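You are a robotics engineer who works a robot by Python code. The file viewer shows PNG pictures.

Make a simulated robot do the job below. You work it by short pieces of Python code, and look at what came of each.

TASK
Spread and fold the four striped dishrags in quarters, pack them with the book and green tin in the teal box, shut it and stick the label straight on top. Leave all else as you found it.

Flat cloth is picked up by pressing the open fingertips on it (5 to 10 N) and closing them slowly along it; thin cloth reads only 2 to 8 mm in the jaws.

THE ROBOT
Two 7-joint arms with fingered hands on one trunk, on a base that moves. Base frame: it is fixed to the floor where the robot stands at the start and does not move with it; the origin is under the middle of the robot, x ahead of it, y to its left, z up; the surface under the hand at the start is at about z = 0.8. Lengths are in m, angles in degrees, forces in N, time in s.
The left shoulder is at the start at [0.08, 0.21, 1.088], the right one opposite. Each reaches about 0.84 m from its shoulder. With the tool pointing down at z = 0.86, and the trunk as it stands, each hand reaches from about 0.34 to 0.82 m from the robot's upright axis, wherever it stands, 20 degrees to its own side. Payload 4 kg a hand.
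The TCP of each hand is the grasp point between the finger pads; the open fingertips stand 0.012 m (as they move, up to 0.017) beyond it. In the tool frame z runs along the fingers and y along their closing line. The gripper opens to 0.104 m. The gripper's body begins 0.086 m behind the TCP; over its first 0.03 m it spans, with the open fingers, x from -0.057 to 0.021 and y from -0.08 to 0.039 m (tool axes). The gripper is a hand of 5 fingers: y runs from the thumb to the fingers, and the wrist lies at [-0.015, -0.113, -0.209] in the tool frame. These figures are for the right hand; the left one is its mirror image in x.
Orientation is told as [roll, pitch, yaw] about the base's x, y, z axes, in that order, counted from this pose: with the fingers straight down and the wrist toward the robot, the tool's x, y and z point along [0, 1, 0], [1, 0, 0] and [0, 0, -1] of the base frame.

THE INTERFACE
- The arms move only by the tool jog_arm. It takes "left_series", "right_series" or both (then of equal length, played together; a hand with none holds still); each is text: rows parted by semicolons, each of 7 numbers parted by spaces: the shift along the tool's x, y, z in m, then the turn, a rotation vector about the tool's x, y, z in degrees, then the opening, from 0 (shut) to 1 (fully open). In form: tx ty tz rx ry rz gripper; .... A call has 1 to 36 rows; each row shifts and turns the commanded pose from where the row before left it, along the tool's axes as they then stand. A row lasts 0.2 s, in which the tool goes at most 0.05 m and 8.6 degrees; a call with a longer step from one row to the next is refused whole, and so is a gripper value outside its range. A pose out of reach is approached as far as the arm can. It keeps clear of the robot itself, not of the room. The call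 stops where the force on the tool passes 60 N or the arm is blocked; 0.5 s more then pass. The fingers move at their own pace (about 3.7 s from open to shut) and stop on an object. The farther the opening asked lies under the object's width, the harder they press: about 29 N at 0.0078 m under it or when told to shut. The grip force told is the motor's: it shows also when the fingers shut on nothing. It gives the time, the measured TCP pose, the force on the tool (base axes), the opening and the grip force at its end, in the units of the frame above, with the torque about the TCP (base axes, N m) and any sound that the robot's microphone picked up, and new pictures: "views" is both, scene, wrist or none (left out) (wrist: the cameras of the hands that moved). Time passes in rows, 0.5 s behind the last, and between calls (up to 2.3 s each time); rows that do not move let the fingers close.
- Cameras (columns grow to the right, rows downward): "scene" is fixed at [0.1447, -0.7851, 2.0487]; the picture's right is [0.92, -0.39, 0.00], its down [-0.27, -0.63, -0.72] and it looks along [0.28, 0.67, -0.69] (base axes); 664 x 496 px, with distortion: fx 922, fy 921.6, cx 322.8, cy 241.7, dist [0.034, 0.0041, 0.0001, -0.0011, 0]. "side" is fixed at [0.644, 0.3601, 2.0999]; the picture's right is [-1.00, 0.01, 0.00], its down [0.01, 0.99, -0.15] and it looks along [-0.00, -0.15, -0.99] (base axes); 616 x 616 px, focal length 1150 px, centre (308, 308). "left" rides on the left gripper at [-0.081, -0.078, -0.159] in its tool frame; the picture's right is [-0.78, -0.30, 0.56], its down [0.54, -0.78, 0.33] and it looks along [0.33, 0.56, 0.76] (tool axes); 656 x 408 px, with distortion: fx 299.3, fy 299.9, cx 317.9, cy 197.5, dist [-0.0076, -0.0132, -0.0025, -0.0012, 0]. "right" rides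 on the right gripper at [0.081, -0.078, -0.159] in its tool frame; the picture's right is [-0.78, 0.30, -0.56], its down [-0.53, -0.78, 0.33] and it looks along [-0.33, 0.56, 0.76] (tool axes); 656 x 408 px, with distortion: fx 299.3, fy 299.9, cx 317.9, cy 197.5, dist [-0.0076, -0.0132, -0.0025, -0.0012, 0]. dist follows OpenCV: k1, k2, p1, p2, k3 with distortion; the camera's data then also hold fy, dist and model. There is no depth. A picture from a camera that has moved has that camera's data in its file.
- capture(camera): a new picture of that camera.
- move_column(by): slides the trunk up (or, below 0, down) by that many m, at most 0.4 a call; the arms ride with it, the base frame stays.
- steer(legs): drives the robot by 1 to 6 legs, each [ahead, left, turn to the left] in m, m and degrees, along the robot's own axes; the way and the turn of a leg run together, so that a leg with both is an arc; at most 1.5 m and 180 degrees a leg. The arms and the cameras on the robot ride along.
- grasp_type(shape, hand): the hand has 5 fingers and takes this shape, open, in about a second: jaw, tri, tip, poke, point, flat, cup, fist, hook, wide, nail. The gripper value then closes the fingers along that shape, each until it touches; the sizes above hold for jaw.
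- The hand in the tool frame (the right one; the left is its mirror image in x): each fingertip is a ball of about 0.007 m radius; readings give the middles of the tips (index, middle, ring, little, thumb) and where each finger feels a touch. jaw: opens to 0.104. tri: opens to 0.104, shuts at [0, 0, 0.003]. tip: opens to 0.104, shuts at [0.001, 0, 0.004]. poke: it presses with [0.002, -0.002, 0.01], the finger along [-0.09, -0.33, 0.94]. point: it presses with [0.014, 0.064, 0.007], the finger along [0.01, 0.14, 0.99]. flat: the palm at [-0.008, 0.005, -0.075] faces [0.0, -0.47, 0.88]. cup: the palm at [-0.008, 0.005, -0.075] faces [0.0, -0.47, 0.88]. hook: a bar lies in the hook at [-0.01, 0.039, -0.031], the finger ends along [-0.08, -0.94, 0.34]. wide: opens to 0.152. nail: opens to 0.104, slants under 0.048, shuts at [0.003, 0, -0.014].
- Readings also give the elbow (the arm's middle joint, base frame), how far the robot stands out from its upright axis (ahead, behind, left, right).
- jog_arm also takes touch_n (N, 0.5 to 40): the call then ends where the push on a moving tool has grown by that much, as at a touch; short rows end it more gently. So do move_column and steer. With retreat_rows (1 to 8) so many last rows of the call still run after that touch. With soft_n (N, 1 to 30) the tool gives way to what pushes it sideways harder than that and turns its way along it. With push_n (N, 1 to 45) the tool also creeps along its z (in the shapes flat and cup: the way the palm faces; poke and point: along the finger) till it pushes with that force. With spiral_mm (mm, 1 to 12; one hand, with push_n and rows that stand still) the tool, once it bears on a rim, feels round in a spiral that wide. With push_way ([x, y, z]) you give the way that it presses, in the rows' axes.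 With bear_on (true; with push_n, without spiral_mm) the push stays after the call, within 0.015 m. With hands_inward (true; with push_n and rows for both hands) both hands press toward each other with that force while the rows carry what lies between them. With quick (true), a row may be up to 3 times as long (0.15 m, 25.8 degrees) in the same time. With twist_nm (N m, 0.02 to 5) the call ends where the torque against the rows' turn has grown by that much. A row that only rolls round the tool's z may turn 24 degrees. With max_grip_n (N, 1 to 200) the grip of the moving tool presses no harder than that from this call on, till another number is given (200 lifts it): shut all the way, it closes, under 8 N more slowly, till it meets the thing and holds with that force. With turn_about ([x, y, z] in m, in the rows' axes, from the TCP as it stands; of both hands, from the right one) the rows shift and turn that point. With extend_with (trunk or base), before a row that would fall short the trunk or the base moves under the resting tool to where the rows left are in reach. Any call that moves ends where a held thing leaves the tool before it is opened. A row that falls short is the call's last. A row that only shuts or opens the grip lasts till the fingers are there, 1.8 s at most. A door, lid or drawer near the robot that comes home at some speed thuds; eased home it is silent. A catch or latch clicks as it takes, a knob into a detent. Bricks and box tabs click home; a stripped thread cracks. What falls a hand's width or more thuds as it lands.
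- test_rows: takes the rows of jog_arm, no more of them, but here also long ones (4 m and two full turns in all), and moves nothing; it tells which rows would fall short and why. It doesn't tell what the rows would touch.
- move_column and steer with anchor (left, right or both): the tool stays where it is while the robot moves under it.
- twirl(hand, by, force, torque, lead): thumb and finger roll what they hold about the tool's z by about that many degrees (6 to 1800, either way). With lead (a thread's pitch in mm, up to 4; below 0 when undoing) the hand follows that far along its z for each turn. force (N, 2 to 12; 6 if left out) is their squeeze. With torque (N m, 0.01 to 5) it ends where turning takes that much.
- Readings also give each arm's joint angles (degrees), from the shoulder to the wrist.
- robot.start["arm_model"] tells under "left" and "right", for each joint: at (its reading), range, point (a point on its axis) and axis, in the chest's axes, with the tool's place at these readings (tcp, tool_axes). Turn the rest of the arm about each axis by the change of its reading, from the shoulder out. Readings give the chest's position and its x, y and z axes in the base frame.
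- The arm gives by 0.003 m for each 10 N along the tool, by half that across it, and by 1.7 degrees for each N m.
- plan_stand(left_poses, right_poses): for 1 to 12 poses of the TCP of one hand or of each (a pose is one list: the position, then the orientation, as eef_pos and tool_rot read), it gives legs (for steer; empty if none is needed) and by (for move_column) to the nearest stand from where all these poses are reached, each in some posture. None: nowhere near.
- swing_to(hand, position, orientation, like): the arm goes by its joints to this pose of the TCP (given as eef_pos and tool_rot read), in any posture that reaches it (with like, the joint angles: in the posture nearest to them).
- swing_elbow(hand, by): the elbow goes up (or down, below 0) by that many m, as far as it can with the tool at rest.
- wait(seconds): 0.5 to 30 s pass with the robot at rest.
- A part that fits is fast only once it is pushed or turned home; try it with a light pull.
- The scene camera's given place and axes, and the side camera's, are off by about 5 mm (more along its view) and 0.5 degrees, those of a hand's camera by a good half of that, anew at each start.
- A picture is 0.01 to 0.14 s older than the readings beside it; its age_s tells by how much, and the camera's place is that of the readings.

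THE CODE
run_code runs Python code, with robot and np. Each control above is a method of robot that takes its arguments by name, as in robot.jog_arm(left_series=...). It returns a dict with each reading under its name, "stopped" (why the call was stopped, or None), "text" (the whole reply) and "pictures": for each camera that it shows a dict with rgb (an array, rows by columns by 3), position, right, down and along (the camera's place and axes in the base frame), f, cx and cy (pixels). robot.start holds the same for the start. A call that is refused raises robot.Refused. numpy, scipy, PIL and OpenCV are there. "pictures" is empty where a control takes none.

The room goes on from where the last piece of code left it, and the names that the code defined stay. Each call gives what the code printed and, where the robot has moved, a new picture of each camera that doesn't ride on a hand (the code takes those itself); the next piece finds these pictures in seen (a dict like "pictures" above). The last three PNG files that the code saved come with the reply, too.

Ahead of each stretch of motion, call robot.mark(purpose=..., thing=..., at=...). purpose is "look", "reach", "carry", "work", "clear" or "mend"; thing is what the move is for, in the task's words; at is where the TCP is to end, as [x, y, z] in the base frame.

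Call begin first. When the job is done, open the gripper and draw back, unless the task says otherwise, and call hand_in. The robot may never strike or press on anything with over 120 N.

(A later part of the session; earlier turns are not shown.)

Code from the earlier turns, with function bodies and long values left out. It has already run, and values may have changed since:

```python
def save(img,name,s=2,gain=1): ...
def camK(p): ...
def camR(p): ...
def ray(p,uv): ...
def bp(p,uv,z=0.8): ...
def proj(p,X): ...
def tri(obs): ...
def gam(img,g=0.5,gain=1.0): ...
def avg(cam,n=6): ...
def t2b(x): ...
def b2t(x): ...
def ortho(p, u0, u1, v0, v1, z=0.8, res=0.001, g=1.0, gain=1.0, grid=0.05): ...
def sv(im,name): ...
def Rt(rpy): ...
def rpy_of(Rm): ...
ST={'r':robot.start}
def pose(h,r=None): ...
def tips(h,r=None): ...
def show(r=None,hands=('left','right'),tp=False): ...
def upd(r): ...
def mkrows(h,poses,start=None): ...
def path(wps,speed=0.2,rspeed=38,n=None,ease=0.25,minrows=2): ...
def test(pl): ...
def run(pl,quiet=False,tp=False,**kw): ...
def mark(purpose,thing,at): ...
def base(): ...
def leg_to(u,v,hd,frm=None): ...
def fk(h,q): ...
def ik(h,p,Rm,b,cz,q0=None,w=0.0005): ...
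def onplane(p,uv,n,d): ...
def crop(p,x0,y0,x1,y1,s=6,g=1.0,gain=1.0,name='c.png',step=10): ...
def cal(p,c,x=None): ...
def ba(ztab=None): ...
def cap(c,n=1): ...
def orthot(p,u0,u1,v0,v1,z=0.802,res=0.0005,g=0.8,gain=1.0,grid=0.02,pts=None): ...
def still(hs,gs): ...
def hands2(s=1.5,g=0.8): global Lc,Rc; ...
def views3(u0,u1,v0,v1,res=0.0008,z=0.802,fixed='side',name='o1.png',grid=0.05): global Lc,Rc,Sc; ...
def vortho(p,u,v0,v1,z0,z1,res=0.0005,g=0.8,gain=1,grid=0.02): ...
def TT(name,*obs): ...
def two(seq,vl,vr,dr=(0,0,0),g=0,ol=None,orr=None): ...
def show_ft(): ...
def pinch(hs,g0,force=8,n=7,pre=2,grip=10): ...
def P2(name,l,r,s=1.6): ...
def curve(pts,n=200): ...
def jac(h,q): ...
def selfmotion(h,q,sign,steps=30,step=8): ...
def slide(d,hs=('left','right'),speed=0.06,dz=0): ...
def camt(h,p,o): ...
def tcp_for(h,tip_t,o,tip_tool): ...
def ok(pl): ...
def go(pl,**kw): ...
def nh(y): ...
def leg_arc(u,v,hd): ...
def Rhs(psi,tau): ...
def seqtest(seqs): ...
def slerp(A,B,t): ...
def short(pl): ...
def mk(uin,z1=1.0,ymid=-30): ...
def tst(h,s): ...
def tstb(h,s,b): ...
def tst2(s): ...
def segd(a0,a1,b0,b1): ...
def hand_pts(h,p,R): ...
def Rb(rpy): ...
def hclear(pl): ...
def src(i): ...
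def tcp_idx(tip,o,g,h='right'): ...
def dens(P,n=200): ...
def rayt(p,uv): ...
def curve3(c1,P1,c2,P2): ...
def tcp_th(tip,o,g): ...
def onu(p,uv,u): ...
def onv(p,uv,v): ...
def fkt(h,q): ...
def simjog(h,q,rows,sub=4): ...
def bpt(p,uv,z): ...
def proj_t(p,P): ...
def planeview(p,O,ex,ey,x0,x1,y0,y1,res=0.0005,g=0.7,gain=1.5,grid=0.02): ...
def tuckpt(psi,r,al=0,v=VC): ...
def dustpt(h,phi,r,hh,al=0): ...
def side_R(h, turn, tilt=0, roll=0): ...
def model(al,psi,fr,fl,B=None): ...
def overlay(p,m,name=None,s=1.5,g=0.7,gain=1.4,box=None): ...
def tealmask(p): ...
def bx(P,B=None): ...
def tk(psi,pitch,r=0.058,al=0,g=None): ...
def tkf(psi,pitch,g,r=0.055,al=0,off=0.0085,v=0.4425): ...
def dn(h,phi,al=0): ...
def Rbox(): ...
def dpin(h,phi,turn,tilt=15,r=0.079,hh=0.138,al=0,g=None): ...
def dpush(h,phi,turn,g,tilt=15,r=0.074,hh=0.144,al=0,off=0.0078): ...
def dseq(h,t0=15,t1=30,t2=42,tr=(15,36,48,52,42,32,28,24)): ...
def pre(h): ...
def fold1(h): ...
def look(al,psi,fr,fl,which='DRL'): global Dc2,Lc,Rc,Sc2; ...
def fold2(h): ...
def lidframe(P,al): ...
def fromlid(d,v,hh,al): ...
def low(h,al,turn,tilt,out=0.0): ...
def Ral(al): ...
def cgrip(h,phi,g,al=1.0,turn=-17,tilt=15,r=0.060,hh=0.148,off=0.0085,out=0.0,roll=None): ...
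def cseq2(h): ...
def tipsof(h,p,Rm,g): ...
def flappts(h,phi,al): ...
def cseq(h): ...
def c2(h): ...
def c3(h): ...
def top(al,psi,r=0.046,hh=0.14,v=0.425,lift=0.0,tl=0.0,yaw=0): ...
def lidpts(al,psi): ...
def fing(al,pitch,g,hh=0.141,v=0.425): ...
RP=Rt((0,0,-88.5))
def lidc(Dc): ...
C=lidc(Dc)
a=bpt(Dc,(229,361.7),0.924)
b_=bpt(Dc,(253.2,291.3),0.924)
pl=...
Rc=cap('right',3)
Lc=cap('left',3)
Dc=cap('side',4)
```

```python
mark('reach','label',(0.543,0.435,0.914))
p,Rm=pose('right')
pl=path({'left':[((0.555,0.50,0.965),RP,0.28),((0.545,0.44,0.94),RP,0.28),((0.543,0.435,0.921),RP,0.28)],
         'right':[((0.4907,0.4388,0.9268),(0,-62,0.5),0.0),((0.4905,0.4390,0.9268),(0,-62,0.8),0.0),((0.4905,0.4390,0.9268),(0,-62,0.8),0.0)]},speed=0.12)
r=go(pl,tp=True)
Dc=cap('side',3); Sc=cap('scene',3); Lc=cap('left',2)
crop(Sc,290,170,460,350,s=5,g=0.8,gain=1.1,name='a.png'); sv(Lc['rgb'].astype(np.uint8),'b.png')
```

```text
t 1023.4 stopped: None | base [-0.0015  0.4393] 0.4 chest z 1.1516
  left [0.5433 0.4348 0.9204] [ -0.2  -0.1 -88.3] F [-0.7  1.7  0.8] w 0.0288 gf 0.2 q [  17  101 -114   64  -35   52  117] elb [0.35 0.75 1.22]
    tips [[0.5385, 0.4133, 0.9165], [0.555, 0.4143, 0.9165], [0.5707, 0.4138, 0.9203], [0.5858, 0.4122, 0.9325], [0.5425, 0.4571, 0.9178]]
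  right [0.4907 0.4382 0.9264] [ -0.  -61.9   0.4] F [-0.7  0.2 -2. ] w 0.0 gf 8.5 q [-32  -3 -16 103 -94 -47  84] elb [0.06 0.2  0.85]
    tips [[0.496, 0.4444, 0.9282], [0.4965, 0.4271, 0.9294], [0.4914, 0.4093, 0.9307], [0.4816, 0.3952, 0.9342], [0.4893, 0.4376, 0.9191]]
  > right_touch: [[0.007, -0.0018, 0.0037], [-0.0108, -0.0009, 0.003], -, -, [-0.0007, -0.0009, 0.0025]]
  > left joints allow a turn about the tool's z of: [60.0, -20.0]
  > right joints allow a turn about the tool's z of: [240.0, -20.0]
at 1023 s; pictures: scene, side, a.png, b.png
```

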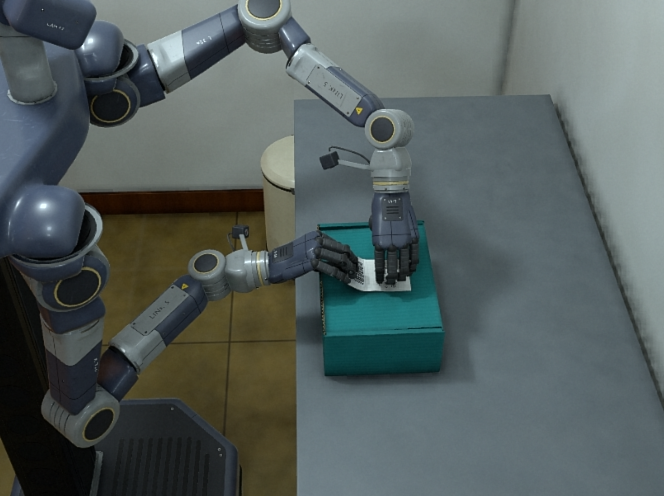

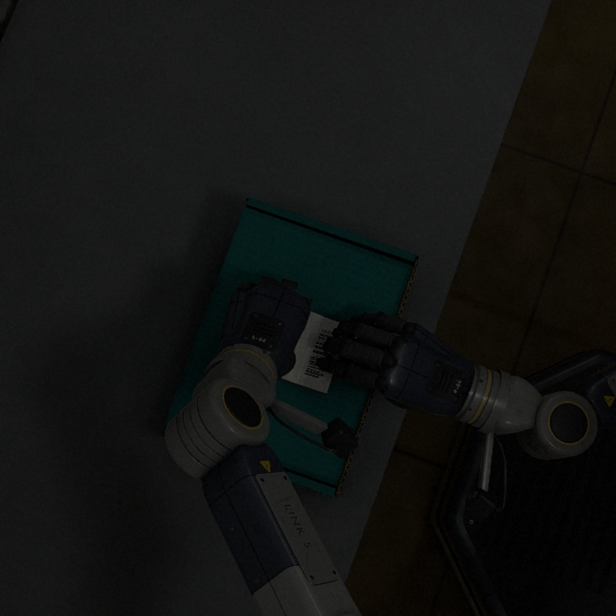

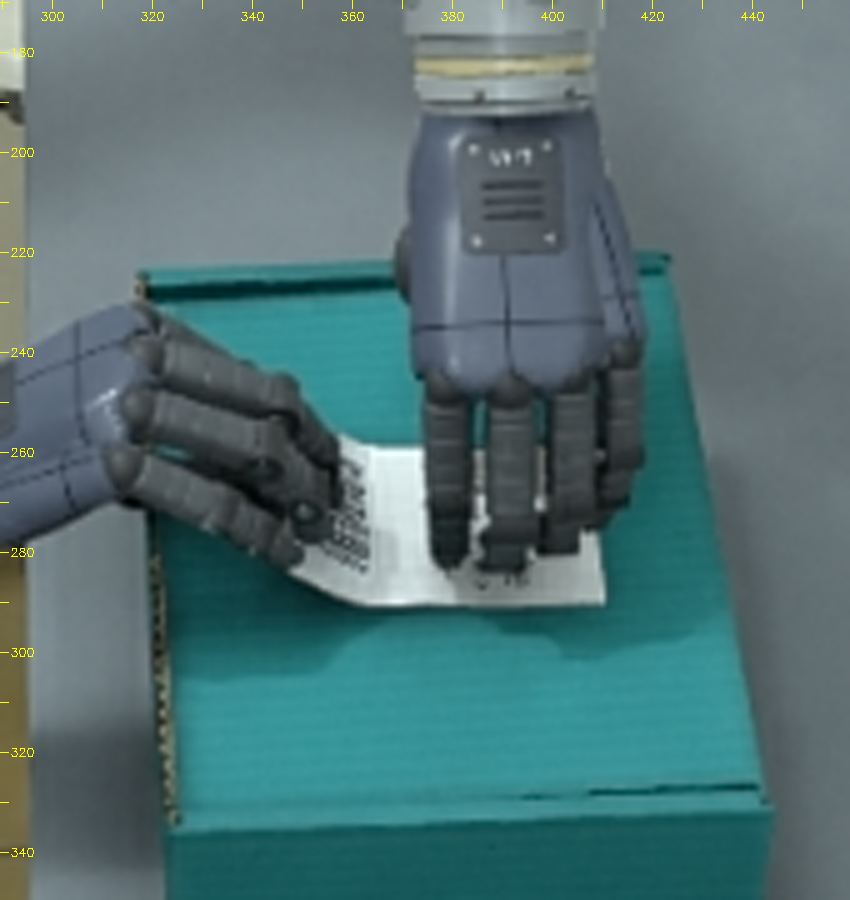

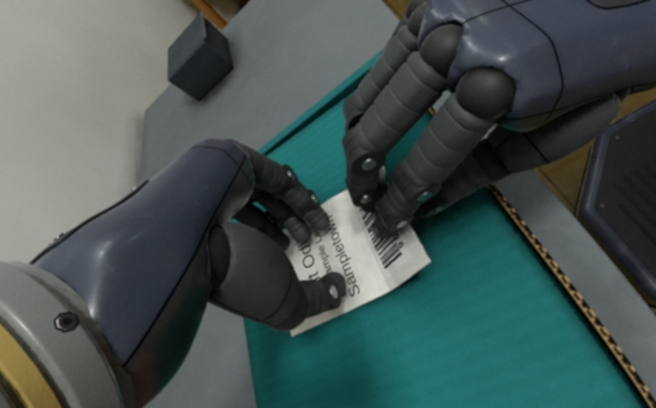

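```python
mark('work','label',(0.543,0.435,0.912))
r=upd(robot.jog_arm(left_series="0 0 0.003 0 0 0 0.28; 0 0 0.002 0 0 0 0.28; "+"; ".join(["0 0 0 0 0 0 0.28"]*4),push_n=8,bear_on=True)); show(r,hands=('left',),tp=True)
th=tips('right')[4]; oR=(0,-60,0.5)
mark('clear','label',tcp_th((0.455,0.4385,0.922),oR,0.15))
pl=path({'right':[(tcp_th((0.4885,0.4385,0.9175),(0,-62,0.5),0.10),(0,-62,0.5),0.10),(tcp_th((0.484,0.4385,0.916),oR,0.15),oR,0.15),(tcp_th((0.470,0.4385,0.917),oR,0.15),oR,0.15),(tcp_th((0.452,0.4385,0.922),(0,-56,0.5),0.15),(0,-56,0.5),0.15)]},n=9)
r=go(pl,tp=True); show(r,hands=('left',))
Rc=cap('right',3); Lc=cap('left',3); Sc=cap('scene',3)
crop(Sc,290,170,460,350,s=5,g=0.8,gain=1.1,name='a.png'); crop(Rc,100,160,420,408,s=3,g=0.7,gain=1.3,name='b.png'); crop(Lc,240,130,560,370,s=3,g=0.8,gain=1.1,name='c.png')
```

```text
t 1024.8 stopped: None | base [-0.0015  0.4393] 0.4 chest z 1.1516
  left [0.544  0.4348 0.9148] [ -0.2  -0.1 -88.2] F [-1.3  2.   7.7] w 0.0294 gf 0.1 q [  17  101 -114   64  -35   52  117] elb [0.35 0.75 1.22]
    tips [[0.5381, 0.4139, 0.9119], [0.5558, 0.4143, 0.9109], [0.5715, 0.4139, 0.9147], [0.5866, 0.4123, 0.9269], [0.542, 0.4571, 0.9128]]
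  > left_mean force: [-0.75, 2.27, 7.83]
  > left_touch: [[-0.0096, 0.0226, 0.0119], [0.0146, 0.0193, 0.0121], -, -, [-0.0042, -0.0267, 0.0121]]
  > right_mean force: [1.65, -0.48, -5.38]
  > right_touch: [[0.0072, -0.0017, 0.0029], [-0.0107, -0.0007, 0.0018], [-0.0267, -0.0012, -0.002], -, [0.0001, -0.0015, 0.0045]]
  > left joints allow a turn about the tool's z of: [60.0, -20.0]
t 1027.8 stopped: None | base [-0.0015  0.4393] 0.4 chest z 1.1516
  right [0.4583 0.4386 0.9368] [  0.4 -56.2   0.3] F [ 0.3  0.6 -2.6] w 0.0148 gf 0.2 q [-34  -5 -19 111 -83 -53  72] elb [0.05 0.2  0.85]
    tips [[0.4698, 0.4441, 0.9469], [0.47, 0.4275, 0.9463], [0.4669, 0.4113, 0.949], [0.458, 0.3952, 0.9572], [0.4514, 0.4387, 0.9228]]
  > left_touch: [[-0.0076, 0.0222, 0.0119], [0.0148, 0.018, 0.0112], -, -, [-0.0047, -0.0227, 0.012]]
  > right joints allow a turn about the tool's z of: [200.0, -30.0]
t 1027.8 stopped: None | base [-0.0015  0.4393] 0.4 chest z 1.1516
  left [0.5424 0.4344 0.9149] [ -0.1  -0.1 -88.4] F [-3.4  0.8  7.2] w 0.0294 gf 2.0 q [  17  101 -114   64  -35   52  117] elb [0.35 0.75 1.22]
  > left_touch: [[-0.0076, 0.0222, 0.0119], [0.0148, 0.018, 0.0112], -, -, [-0.0047, -0.0227, 0.012]]
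  > right joints allow a turn about the tool's z of: [200.0, -30.0]
at 1028 s; pictures: scene, side, a.png, b.png, c.png
```

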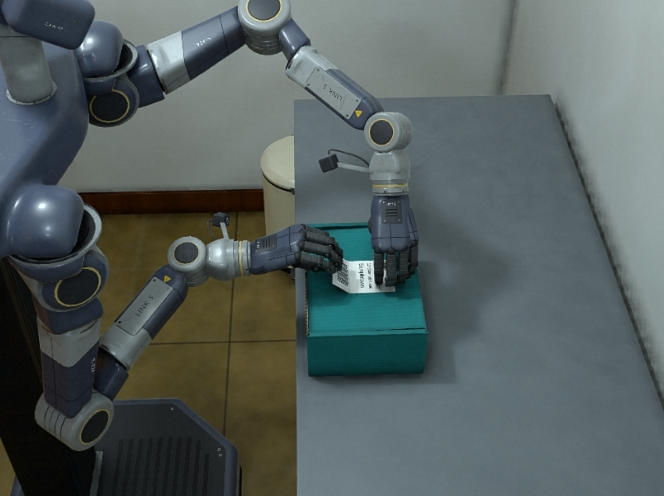

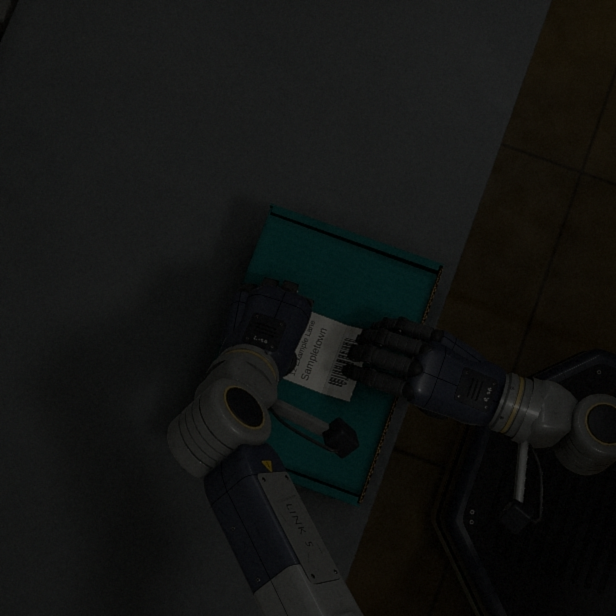

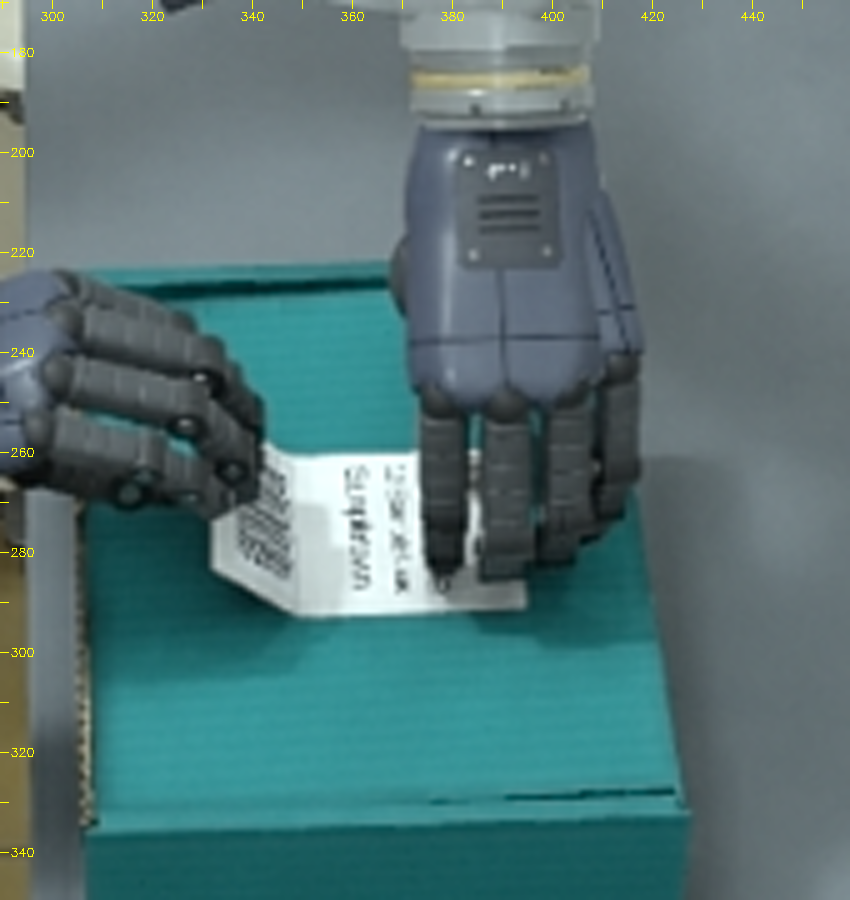

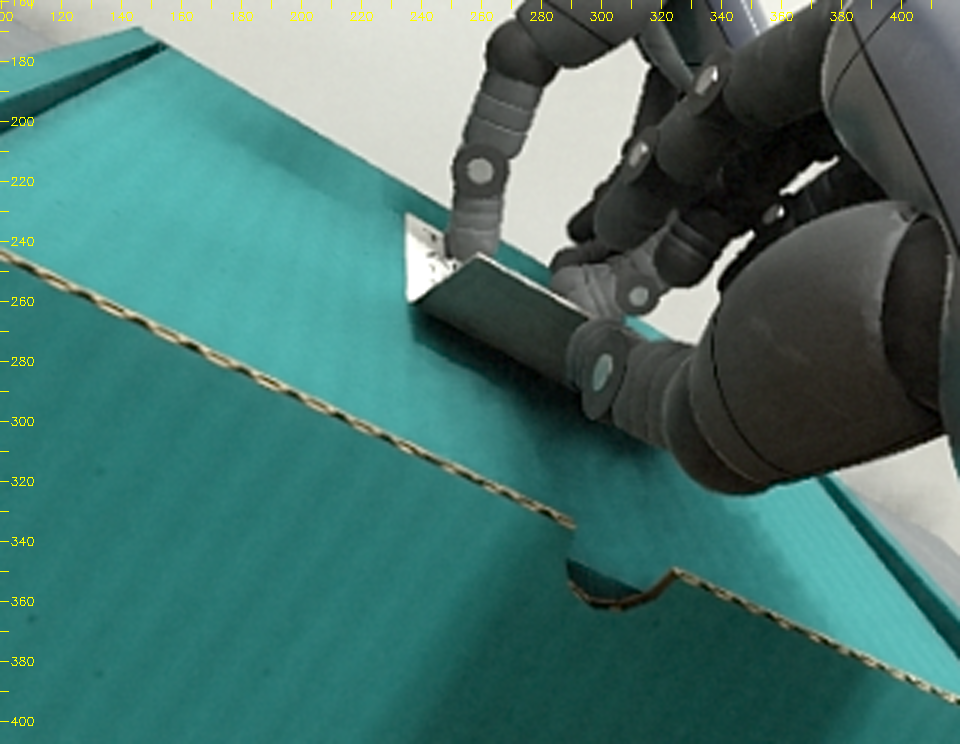

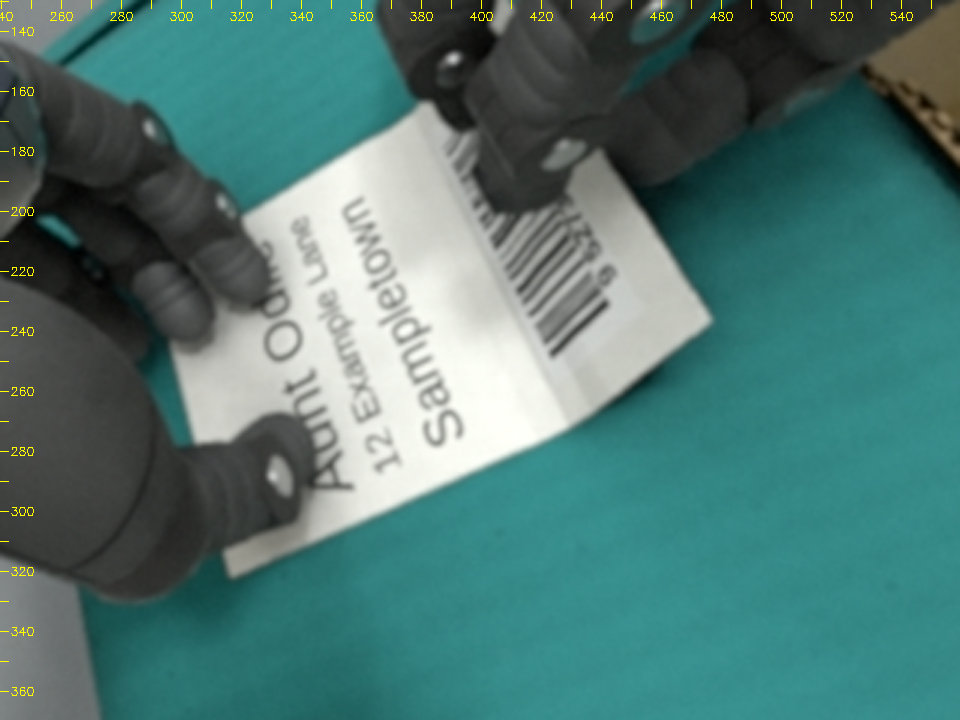

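```python
Dc=cap('side',4)
crop(Dc,300,300,420,420,s=7,g=0.55,gain=2.2,name='a.png')
crop(Rc,230,220,340,320,s=8,g=0.6,gain=1.8,name='b.png')
crop(Lc,400,130,520,250,s=7,g=0.6,gain=1.6,name='c.png')
TT('tab near-left',(Rc,(258.5,244)),(Lc,(477,236)),(Dc,(349.5,401.5)))
TT('kink left',(Rc,(236,260)),(Lc,(429.5,272.5)))
TT('far-left',(Rc,(234.7,230.3)),(Lc,(316.3,322)))
print([np.round(bpt(Dc,uv,0.904),4) for uv in [(272,206),(442.5,267),(360.5,504)]])
```

```text
tab near-left [0.4573 0.4733 0.9227] [[0.5, 0.4], [3.2, -2.6], [-2.0, 0.1]]
kink left [0.4899 0.4731 0.8982] [[-0.8, -0.3], [-0.4, -1.1]]
far-left [0.5684 0.4722 0.9002] [[-0.1, -0.0], [-0.0, -0.1]]
[array([0.6043, 0.3045, 0.904 ]), array([0.412 , 0.3032, 0.904 ]), array([0.4085, 0.5656, 0.904 ])]
at 1028 s; pictures: a.png, b.png, c.png
```

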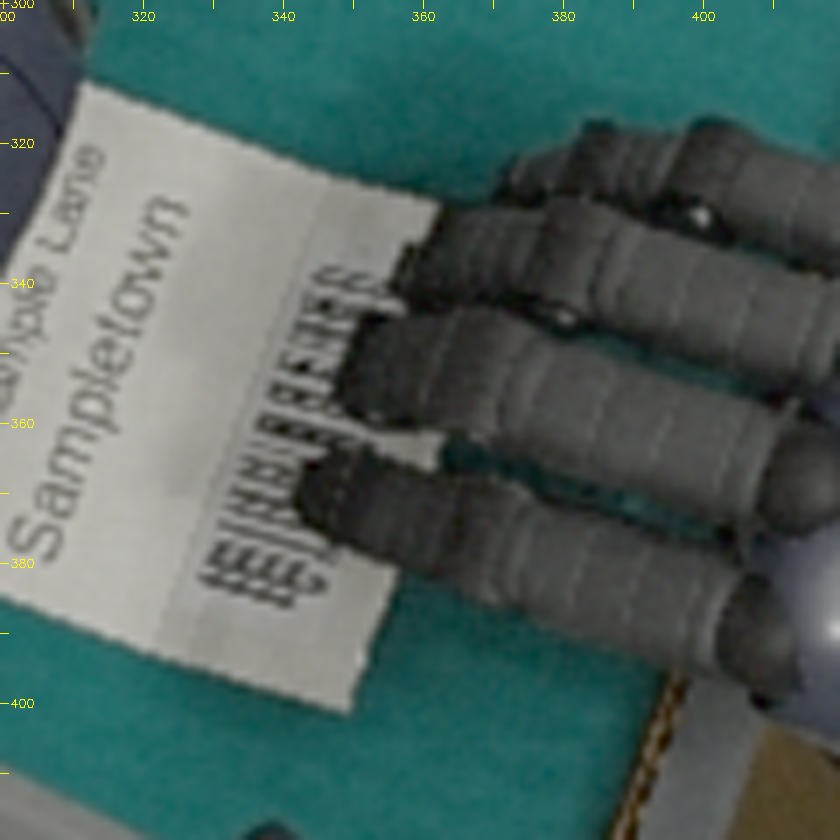

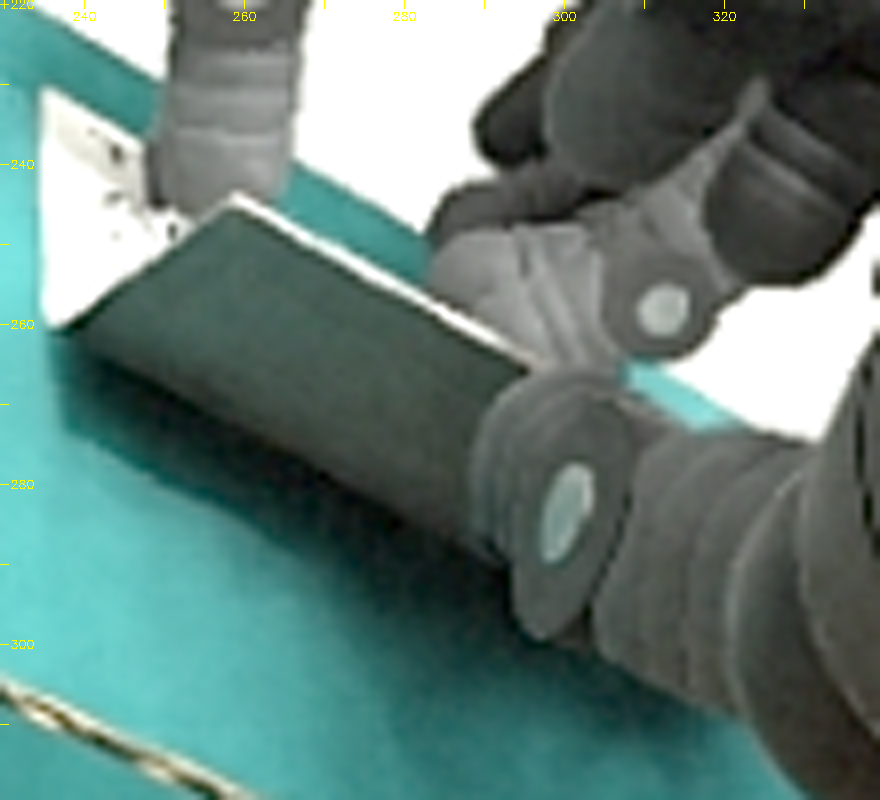

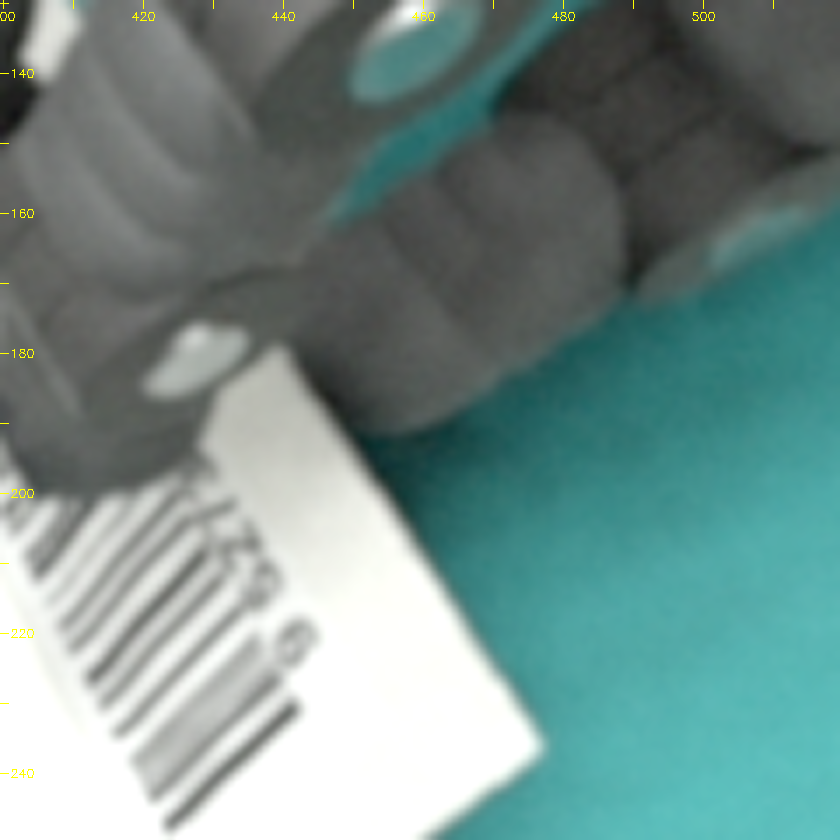

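```python
mark('work','label',(0.543,0.435,0.912))
r=upd(robot.jog_arm(left_series="; ".join(["0 0 0 0 0 0 0.28"]*4),push_n=16,bear_on=True)); show(r,hands=('left',),tp=True)
oR=(0,-52,0.5)
mark('clear','label',tcp_th((0.441,0.4385,0.926),oR,0.2))
pl=path({'right':[(tcp_th((0.441,0.4385,0.926),oR,0.2),oR,0.2)]},n=5)
r=go(pl,tp=True); show(r,hands=('left',))
Rc=cap('right',3); Lc=cap('left',3); Dc=cap('side',3)
crop(Rc,100,160,420,408,s=3,g=0.7,gain=1.3,name='b.png'); crop(Lc,240,130,560,370,s=3,g=0.8,gain=1.1,name='c.png')
```

```text
t 1028.8 stopped: None | base [-0.0015  0.4393] 0.4 chest z 1.1517
  left [0.5424 0.4341 0.9148] [ -0.1  -0.1 -88.3] F [-4.5  2.4 17.5] w 0.0297 gf 3.3 q [  17  100 -114   64  -35   52  117] elb [0.35 0.75 1.21]
    tips [[0.5377, 0.4128, 0.9108], [0.5534, 0.4149, 0.9123], [0.5698, 0.4131, 0.9148], [0.5849, 0.4114, 0.927], [0.5407, 0.4535, 0.9126]]
  > left_mean force: [-3.27, 3.16, 14.16]
  > left_touch: [[-0.0063, 0.0222, 0.0121], [0.0148, 0.0172, 0.0114], -, -, [-0.0039, -0.0235, 0.0116]]
  > right_mean force: [0.4, 0.62, -2.97]
  > left joints allow a turn about the tool's z of: [60.0, -20.0]
t 1030.1 stopped: None | base [-0.0015  0.4393] 0.4 chest z 1.1517
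  right [0.4511 0.4387 0.9418] [ -0.1 -52.1   0.8] F [ 0.3  0.4 -1.9] w 0.0196 gf 0.0 q [-34  -3 -20 114 -75 -56  63] elb [0.06 0.2  0.85]
    tips [[0.4647, 0.4455, 0.9528], [0.4639, 0.4279, 0.9529], [0.4628, 0.4107, 0.9557], [0.4547, 0.3955, 0.965], [0.4422, 0.4385, 0.9261]]
  > left_touch: [[-0.0062, 0.0213, 0.0126], [0.015, 0.0165, 0.0107], -, -, [-0.0037, -0.0233, 0.0109]]
  > right joints allow a turn about the tool's z of: [190.0, -30.0]
t 1030.1 stopped: None | base [-0.0015  0.4393] 0.4 chest z 1.1517
  left [0.5425 0.4337 0.9148] [ -0.1  -0.1 -88.3] F [-4.6  1.9 14.9] w 0.0297 gf 2.0 q [  17  100 -114   64  -35   52  117] elb [0.35 0.75 1.22]
  > left_touch: [[-0.0062, 0.0213, 0.0126], [0.015, 0.0165, 0.0107], -, -, [-0.0037, -0.0233, 0.0109]]
  > right joints allow a turn about the tool's z of: [190.0, -30.0]
at 1030 s; pictures: scene, side, b.png, c.png
```

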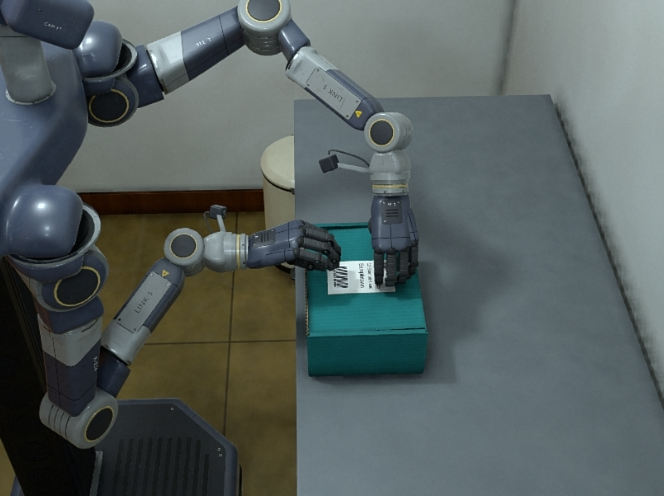

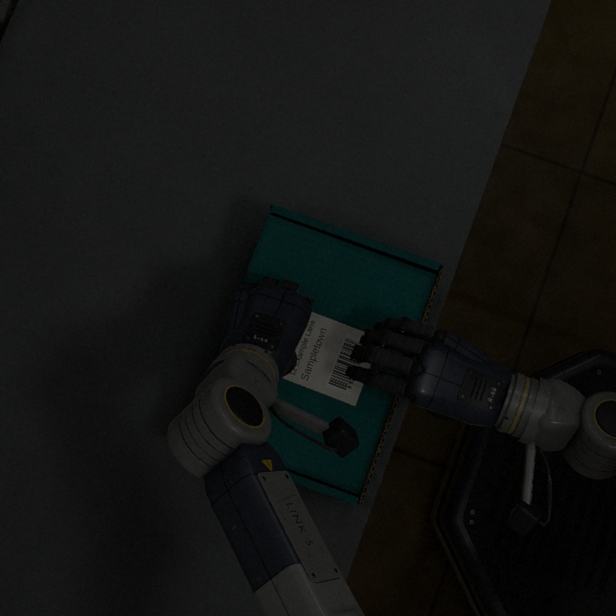

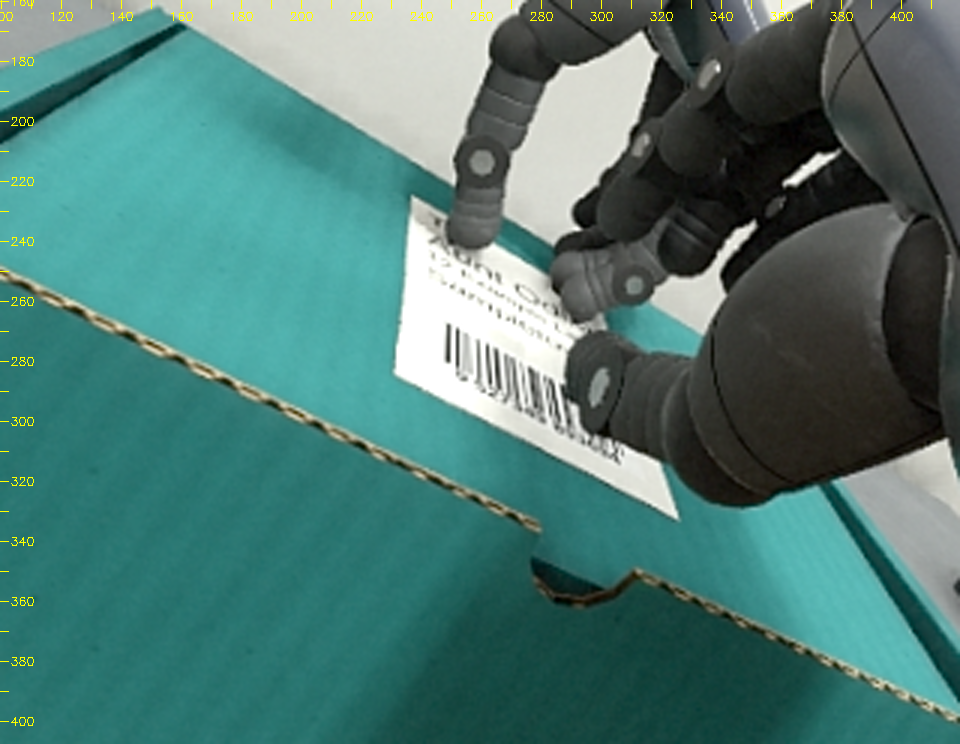

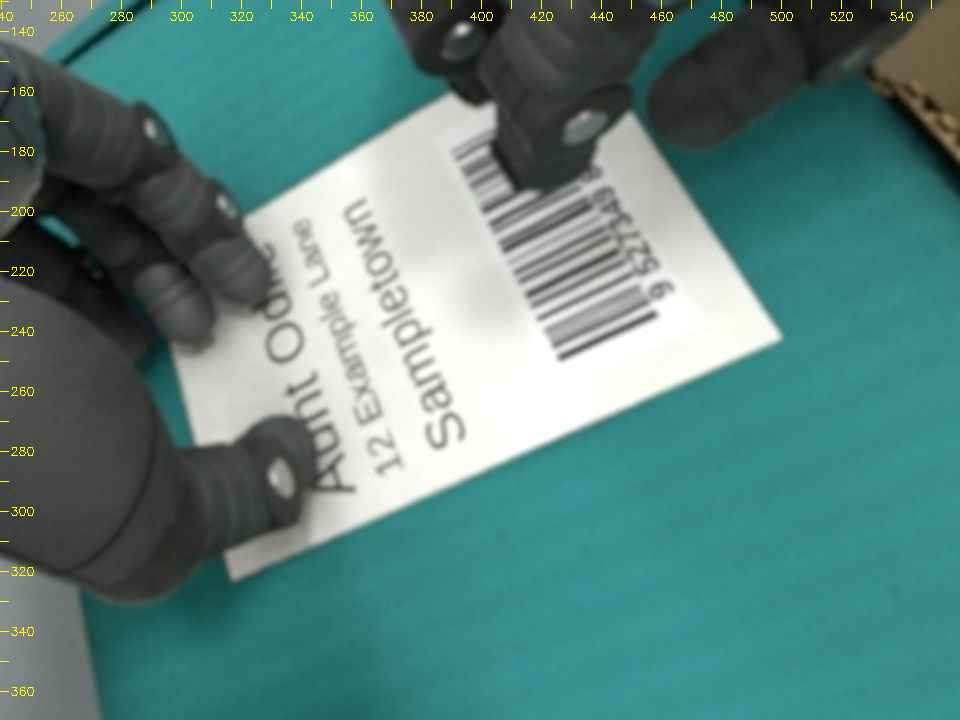

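```python
oP=(0,-38,28)
def rp(u,z=0.878,v=0.4365,g=0.05): return (tcp_idx((u,v,z),oP,g),oP,g)
wp=[((0.415,0.435,0.945),(0,-46,10),0.14),rp(0.388,0.925,g=0.08),rp(0.392,0.882),rp(0.3995)]
pl=path({'right':wp+[rp(0.433)]},speed=0.1)
print(robot.test_rows(right_series=mkrows('right',pl['right']))['text']); Q=simjog('right',ST['r']['right_joint angles'],pl['right']); print(np.round(Q[::2]).astype(int).tolist())
pl=path({'right':wp},speed=0.1)
for row in pl['right']: print(np.round(tipsof('right',*row)[[0,1,4,6]][:,[0,2]],3).tolist())
seqtest({'right':[wp[-1][:2]]*2+[rp(0.433)[:2]],'left':[(pose('left')[0],RP),((0.491,0.434,0.915),RP),((0.491,0.434,0.915),RP)]})
```

```text
every row is in reach
right fingertips at the last pose, as now bent (base frame): [[0.567, 0.25, 0.883], [0.569, 0.233, 0.883], [0.57, 0.216, 0.887], [0.566, 0.2, 0.898], [0.54, 0.241, 0.862]]
[[-34, -5, -19, 116, -73, -56, 62], [-34, -10, -18, 124, -63, -52, 52], [-33, -18, -9, 133, -33, -43, 27], [-36, -22, 0, 134, -12, -38, 12], [-35, -25, 0, 128, -14, -29, 14], [-38, -20, 7, 124, -7, -30, 9], [-39, -17, 10, 122, -3, -31, 6]]
[[0.458, 0.954], [0.459, 0.954], [0.436, 0.927], [0.444, 0.982]]
[[0.444, 0.954], [0.445, 0.954], [0.422, 0.93], [0.431, 0.983]]
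[[0.427, 0.953], [0.43, 0.953], [0.407, 0.932], [0.416, 0.982]]
[[0.411, 0.948], [0.416, 0.948], [0.393, 0.93], [0.401, 0.978]]
[[0.396, 0.938], [0.403, 0.938], [0.38, 0.922], [0.388, 0.969]]
[[0.388, 0.926], [0.396, 0.926], [0.374, 0.912], [0.381, 0.957]]
[[0.388, 0.91], [0.396, 0.91], [0.375, 0.897], [0.381, 0.941]]
[[0.39, 0.891], [0.398, 0.891], [0.378, 0.879], [0.383, 0.921]]
[[0.393, 0.881], [0.401, 0.881], [0.382, 0.869], [0.387, 0.911]]
[[0.4, 0.878], [0.407, 0.878], [0.388, 0.866], [0.393, 0.909]]
every row is in reach
left fingertips at the last pose, as now bent (base frame): [[0.604, 0.21, 0.903], [0.619, 0.206, 0.904], [0.634, 0.197, 0.907], [0.648, 0.19, 0.919], [0.622, 0.246, 0.905]]
right fingertips at the last pose, as now bent (base frame): [[0.567, 0.25, 0.883], [0.569, 0.233, 0.883], [0.57, 0.216, 0.887], [0.566, 0.2, 0.898], [0.54, 0.241, 0.862]]
at 1030 s; pictures: scene, side
```

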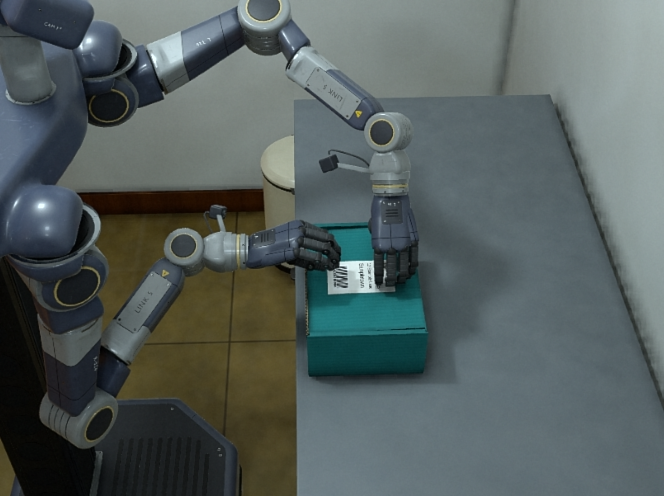

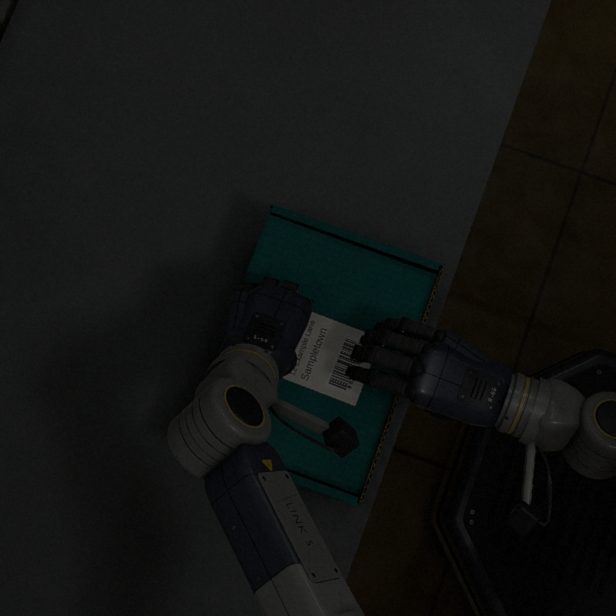

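```python
oP=(0,-36,7)
def rp(u,z=0.879,v=0.452,g=0.05): return (tcp_idx((u,v,z),oP,g),oP,g)
wp=[((0.413,0.440,0.945),(0,-46,3),0.14),rp(0.388,0.925,g=0.08),rp(0.392,0.884),rp(0.3985)]
pl=path({'right':wp+[rp(0.433)]},speed=0.1)
good=ok(pl); print(good)
if good:
    mark('reach','teal box',wp[-1][0])
    pl=path({'right':wp},speed=0.1); r=go(pl,tp=True)
    mark('work','label',(0.491,0.434,0.913))
    # left tool x is +u: stroke toward the robot
    Rl=pose('left')[1]; d=Rl.T@np.array([-0.0052,0,0])
    rows="; ".join(["0 0 0 0 0 0 0.28"]+["%.5f %.5f 0 0 0 0 0.28"%(d[0],d[1])]*10)
    r=upd(robot.jog_arm(left_series=rows,push_n=9,bear_on=True)); show(r,tp=True)
    Lc=cap('left',3); crop(Lc,240,100,600,400,s=2.6,g=0.8,gain=1.1,name='c.png')
```

```text
True
t 1032.5 stopped: None | base [-0.0015  0.4393] 0.4 chest z 1.1517
  right [0.3879 0.4447 0.8778] [ -0.2 -36.    7.1] F [-4.1 -0.7  0.2] w 0.0045 gf 0.1 q [-36 -11 -22 120 -61 -61  55] elb [0.02 0.17 0.86]
    tips [[0.3957, 0.4517, 0.8802], [0.3983, 0.4349, 0.8795], [0.3996, 0.418, 0.884], [0.3961, 0.4037, 0.8942], [0.3827, 0.4436, 0.8692]]
  > left_touch: [[-0.006, 0.021, 0.0107], [0.0159, 0.0166, 0.012], -, -, [-0.0042, -0.023, 0.0111]]
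  > right_touch: [-, [-0.012, 0.0281, 0.0005], -, -, -]
  > right joints allow a turn about the tool's z of: [200.0, -130.0]
t 1035.1 stopped: None | base [-0.0015  0.4393] 0.4 chest z 1.1516
  left [0.4926 0.4345 0.9134] [  0.2   0.3 -88.3] F [0.7 1.5 8.8] w 0.0283 gf 0.1 q [  22  105 -115   79  -37   44  122] elb [0.34 0.77 1.24]
    tips [[0.4877, 0.4128, 0.9096], [0.5041, 0.4151, 0.9101], [0.52, 0.4135, 0.9134], [0.5351, 0.4118, 0.9256], [0.4952, 0.4553, 0.9102]]
  right [0.3873 0.4445 0.877 ] [ -0.2 -36.1   7. ] F [-8.  -0.4  0.5] w 0.0048 gf 0.0 q [-36 -12 -22 120 -62 -61  56] elb [0.02 0.17 0.86]
    tips [[0.3951, 0.4514, 0.8794], [0.3983, 0.435, 0.8794], [0.399, 0.4178, 0.8832], [0.3954, 0.4035, 0.8934], [0.3822, 0.4434, 0.8684]]
  > left_touch: [-, [0.0146, 0.0182, 0.0115], -, -, [-0.0007, -0.0243, 0.0121]]
  > right_touch: [-, [-0.0125, 0.0286, -0.0004], -, -, -]
  > left joints allow a turn about the tool's z of: [190.0, -10.0]
at 1035 s; pictures: scene, side, c.png
```

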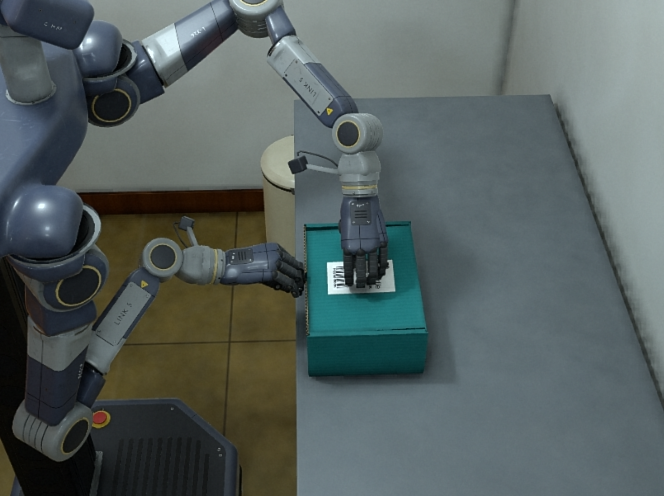

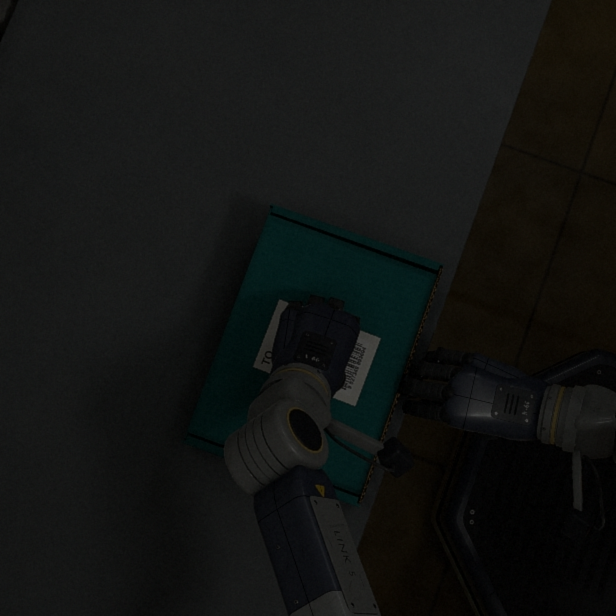

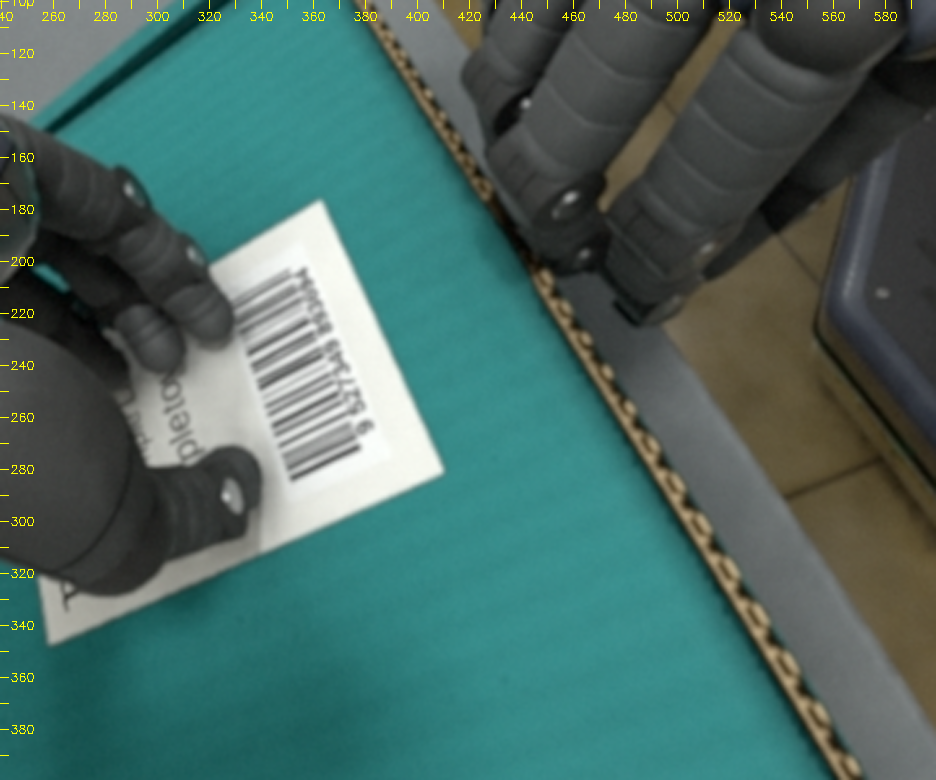

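```python
p,Rm=pose('right')
mark('mend','teal box',p+np.array([0.035,0,0]))
pl=path({'right':[(p+np.array([0.035,0,0]),Rm,None)]},speed=0.03)
r=go(pl,tp=True,touch_n=15); show(r,hands=('left',),tp=True)
Lc=cap('left',3); crop(Lc,240,100,600,400,s=2.6,g=0.8,gain=1.1,name='c.png')
```

```text
t 1037.2 stopped: None | base [-0.0015  0.4393] 0.4 chest z 1.1516
  right [0.4215 0.4448 0.8778] [ -0.3 -36.2   7.1] F [-7.7 -0.6  0.7] w 0.0045 gf 0.0 q [-34  -7 -18 117 -55 -57  51] elb [0.04 0.19 0.86]
    tips [[0.4293, 0.4518, 0.8802], [0.4317, 0.4341, 0.8796], [0.4332, 0.4181, 0.8841], [0.4296, 0.4038, 0.8942], [0.4164, 0.4437, 0.8692]]
  > left_touch: [-, [0.0151, 0.0189, 0.0116], -, -, [-0.0008, -0.0249, 0.0121]]
  > right_touch: [-, [-0.0111, 0.0283, 0.0002], -, -, -]
  > right joints allow a turn about the tool's z of: [200.0, -310.0]
t 1037.2 stopped: None | base [-0.0015  0.4393] 0.4 chest z 1.1516
  left [0.4923 0.4347 0.9121] [  0.2   0.3 -88.3] F [0.8 1.1 6.3] w 0.0283 gf 0.5 q [  21  105 -116   79  -37   43  122] elb [0.34 0.77 1.24]
    tips [[0.4874, 0.413, 0.9083], [0.5036, 0.4142, 0.9091], [0.5197, 0.4137, 0.9121], [0.5348, 0.412, 0.9243], [0.4946, 0.4556, 0.9095]]
  > left_touch: [-, [0.0151, 0.0189, 0.0116], -, -, [-0.0008, -0.0249, 0.0121]]
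  > right_touch: [-, [-0.0111, 0.0283, 0.0002], -, -, -]
  > right joints allow a turn about the tool's z of: [200.0, -310.0]
at 1038 s; pictures: scene, side, c.png
```

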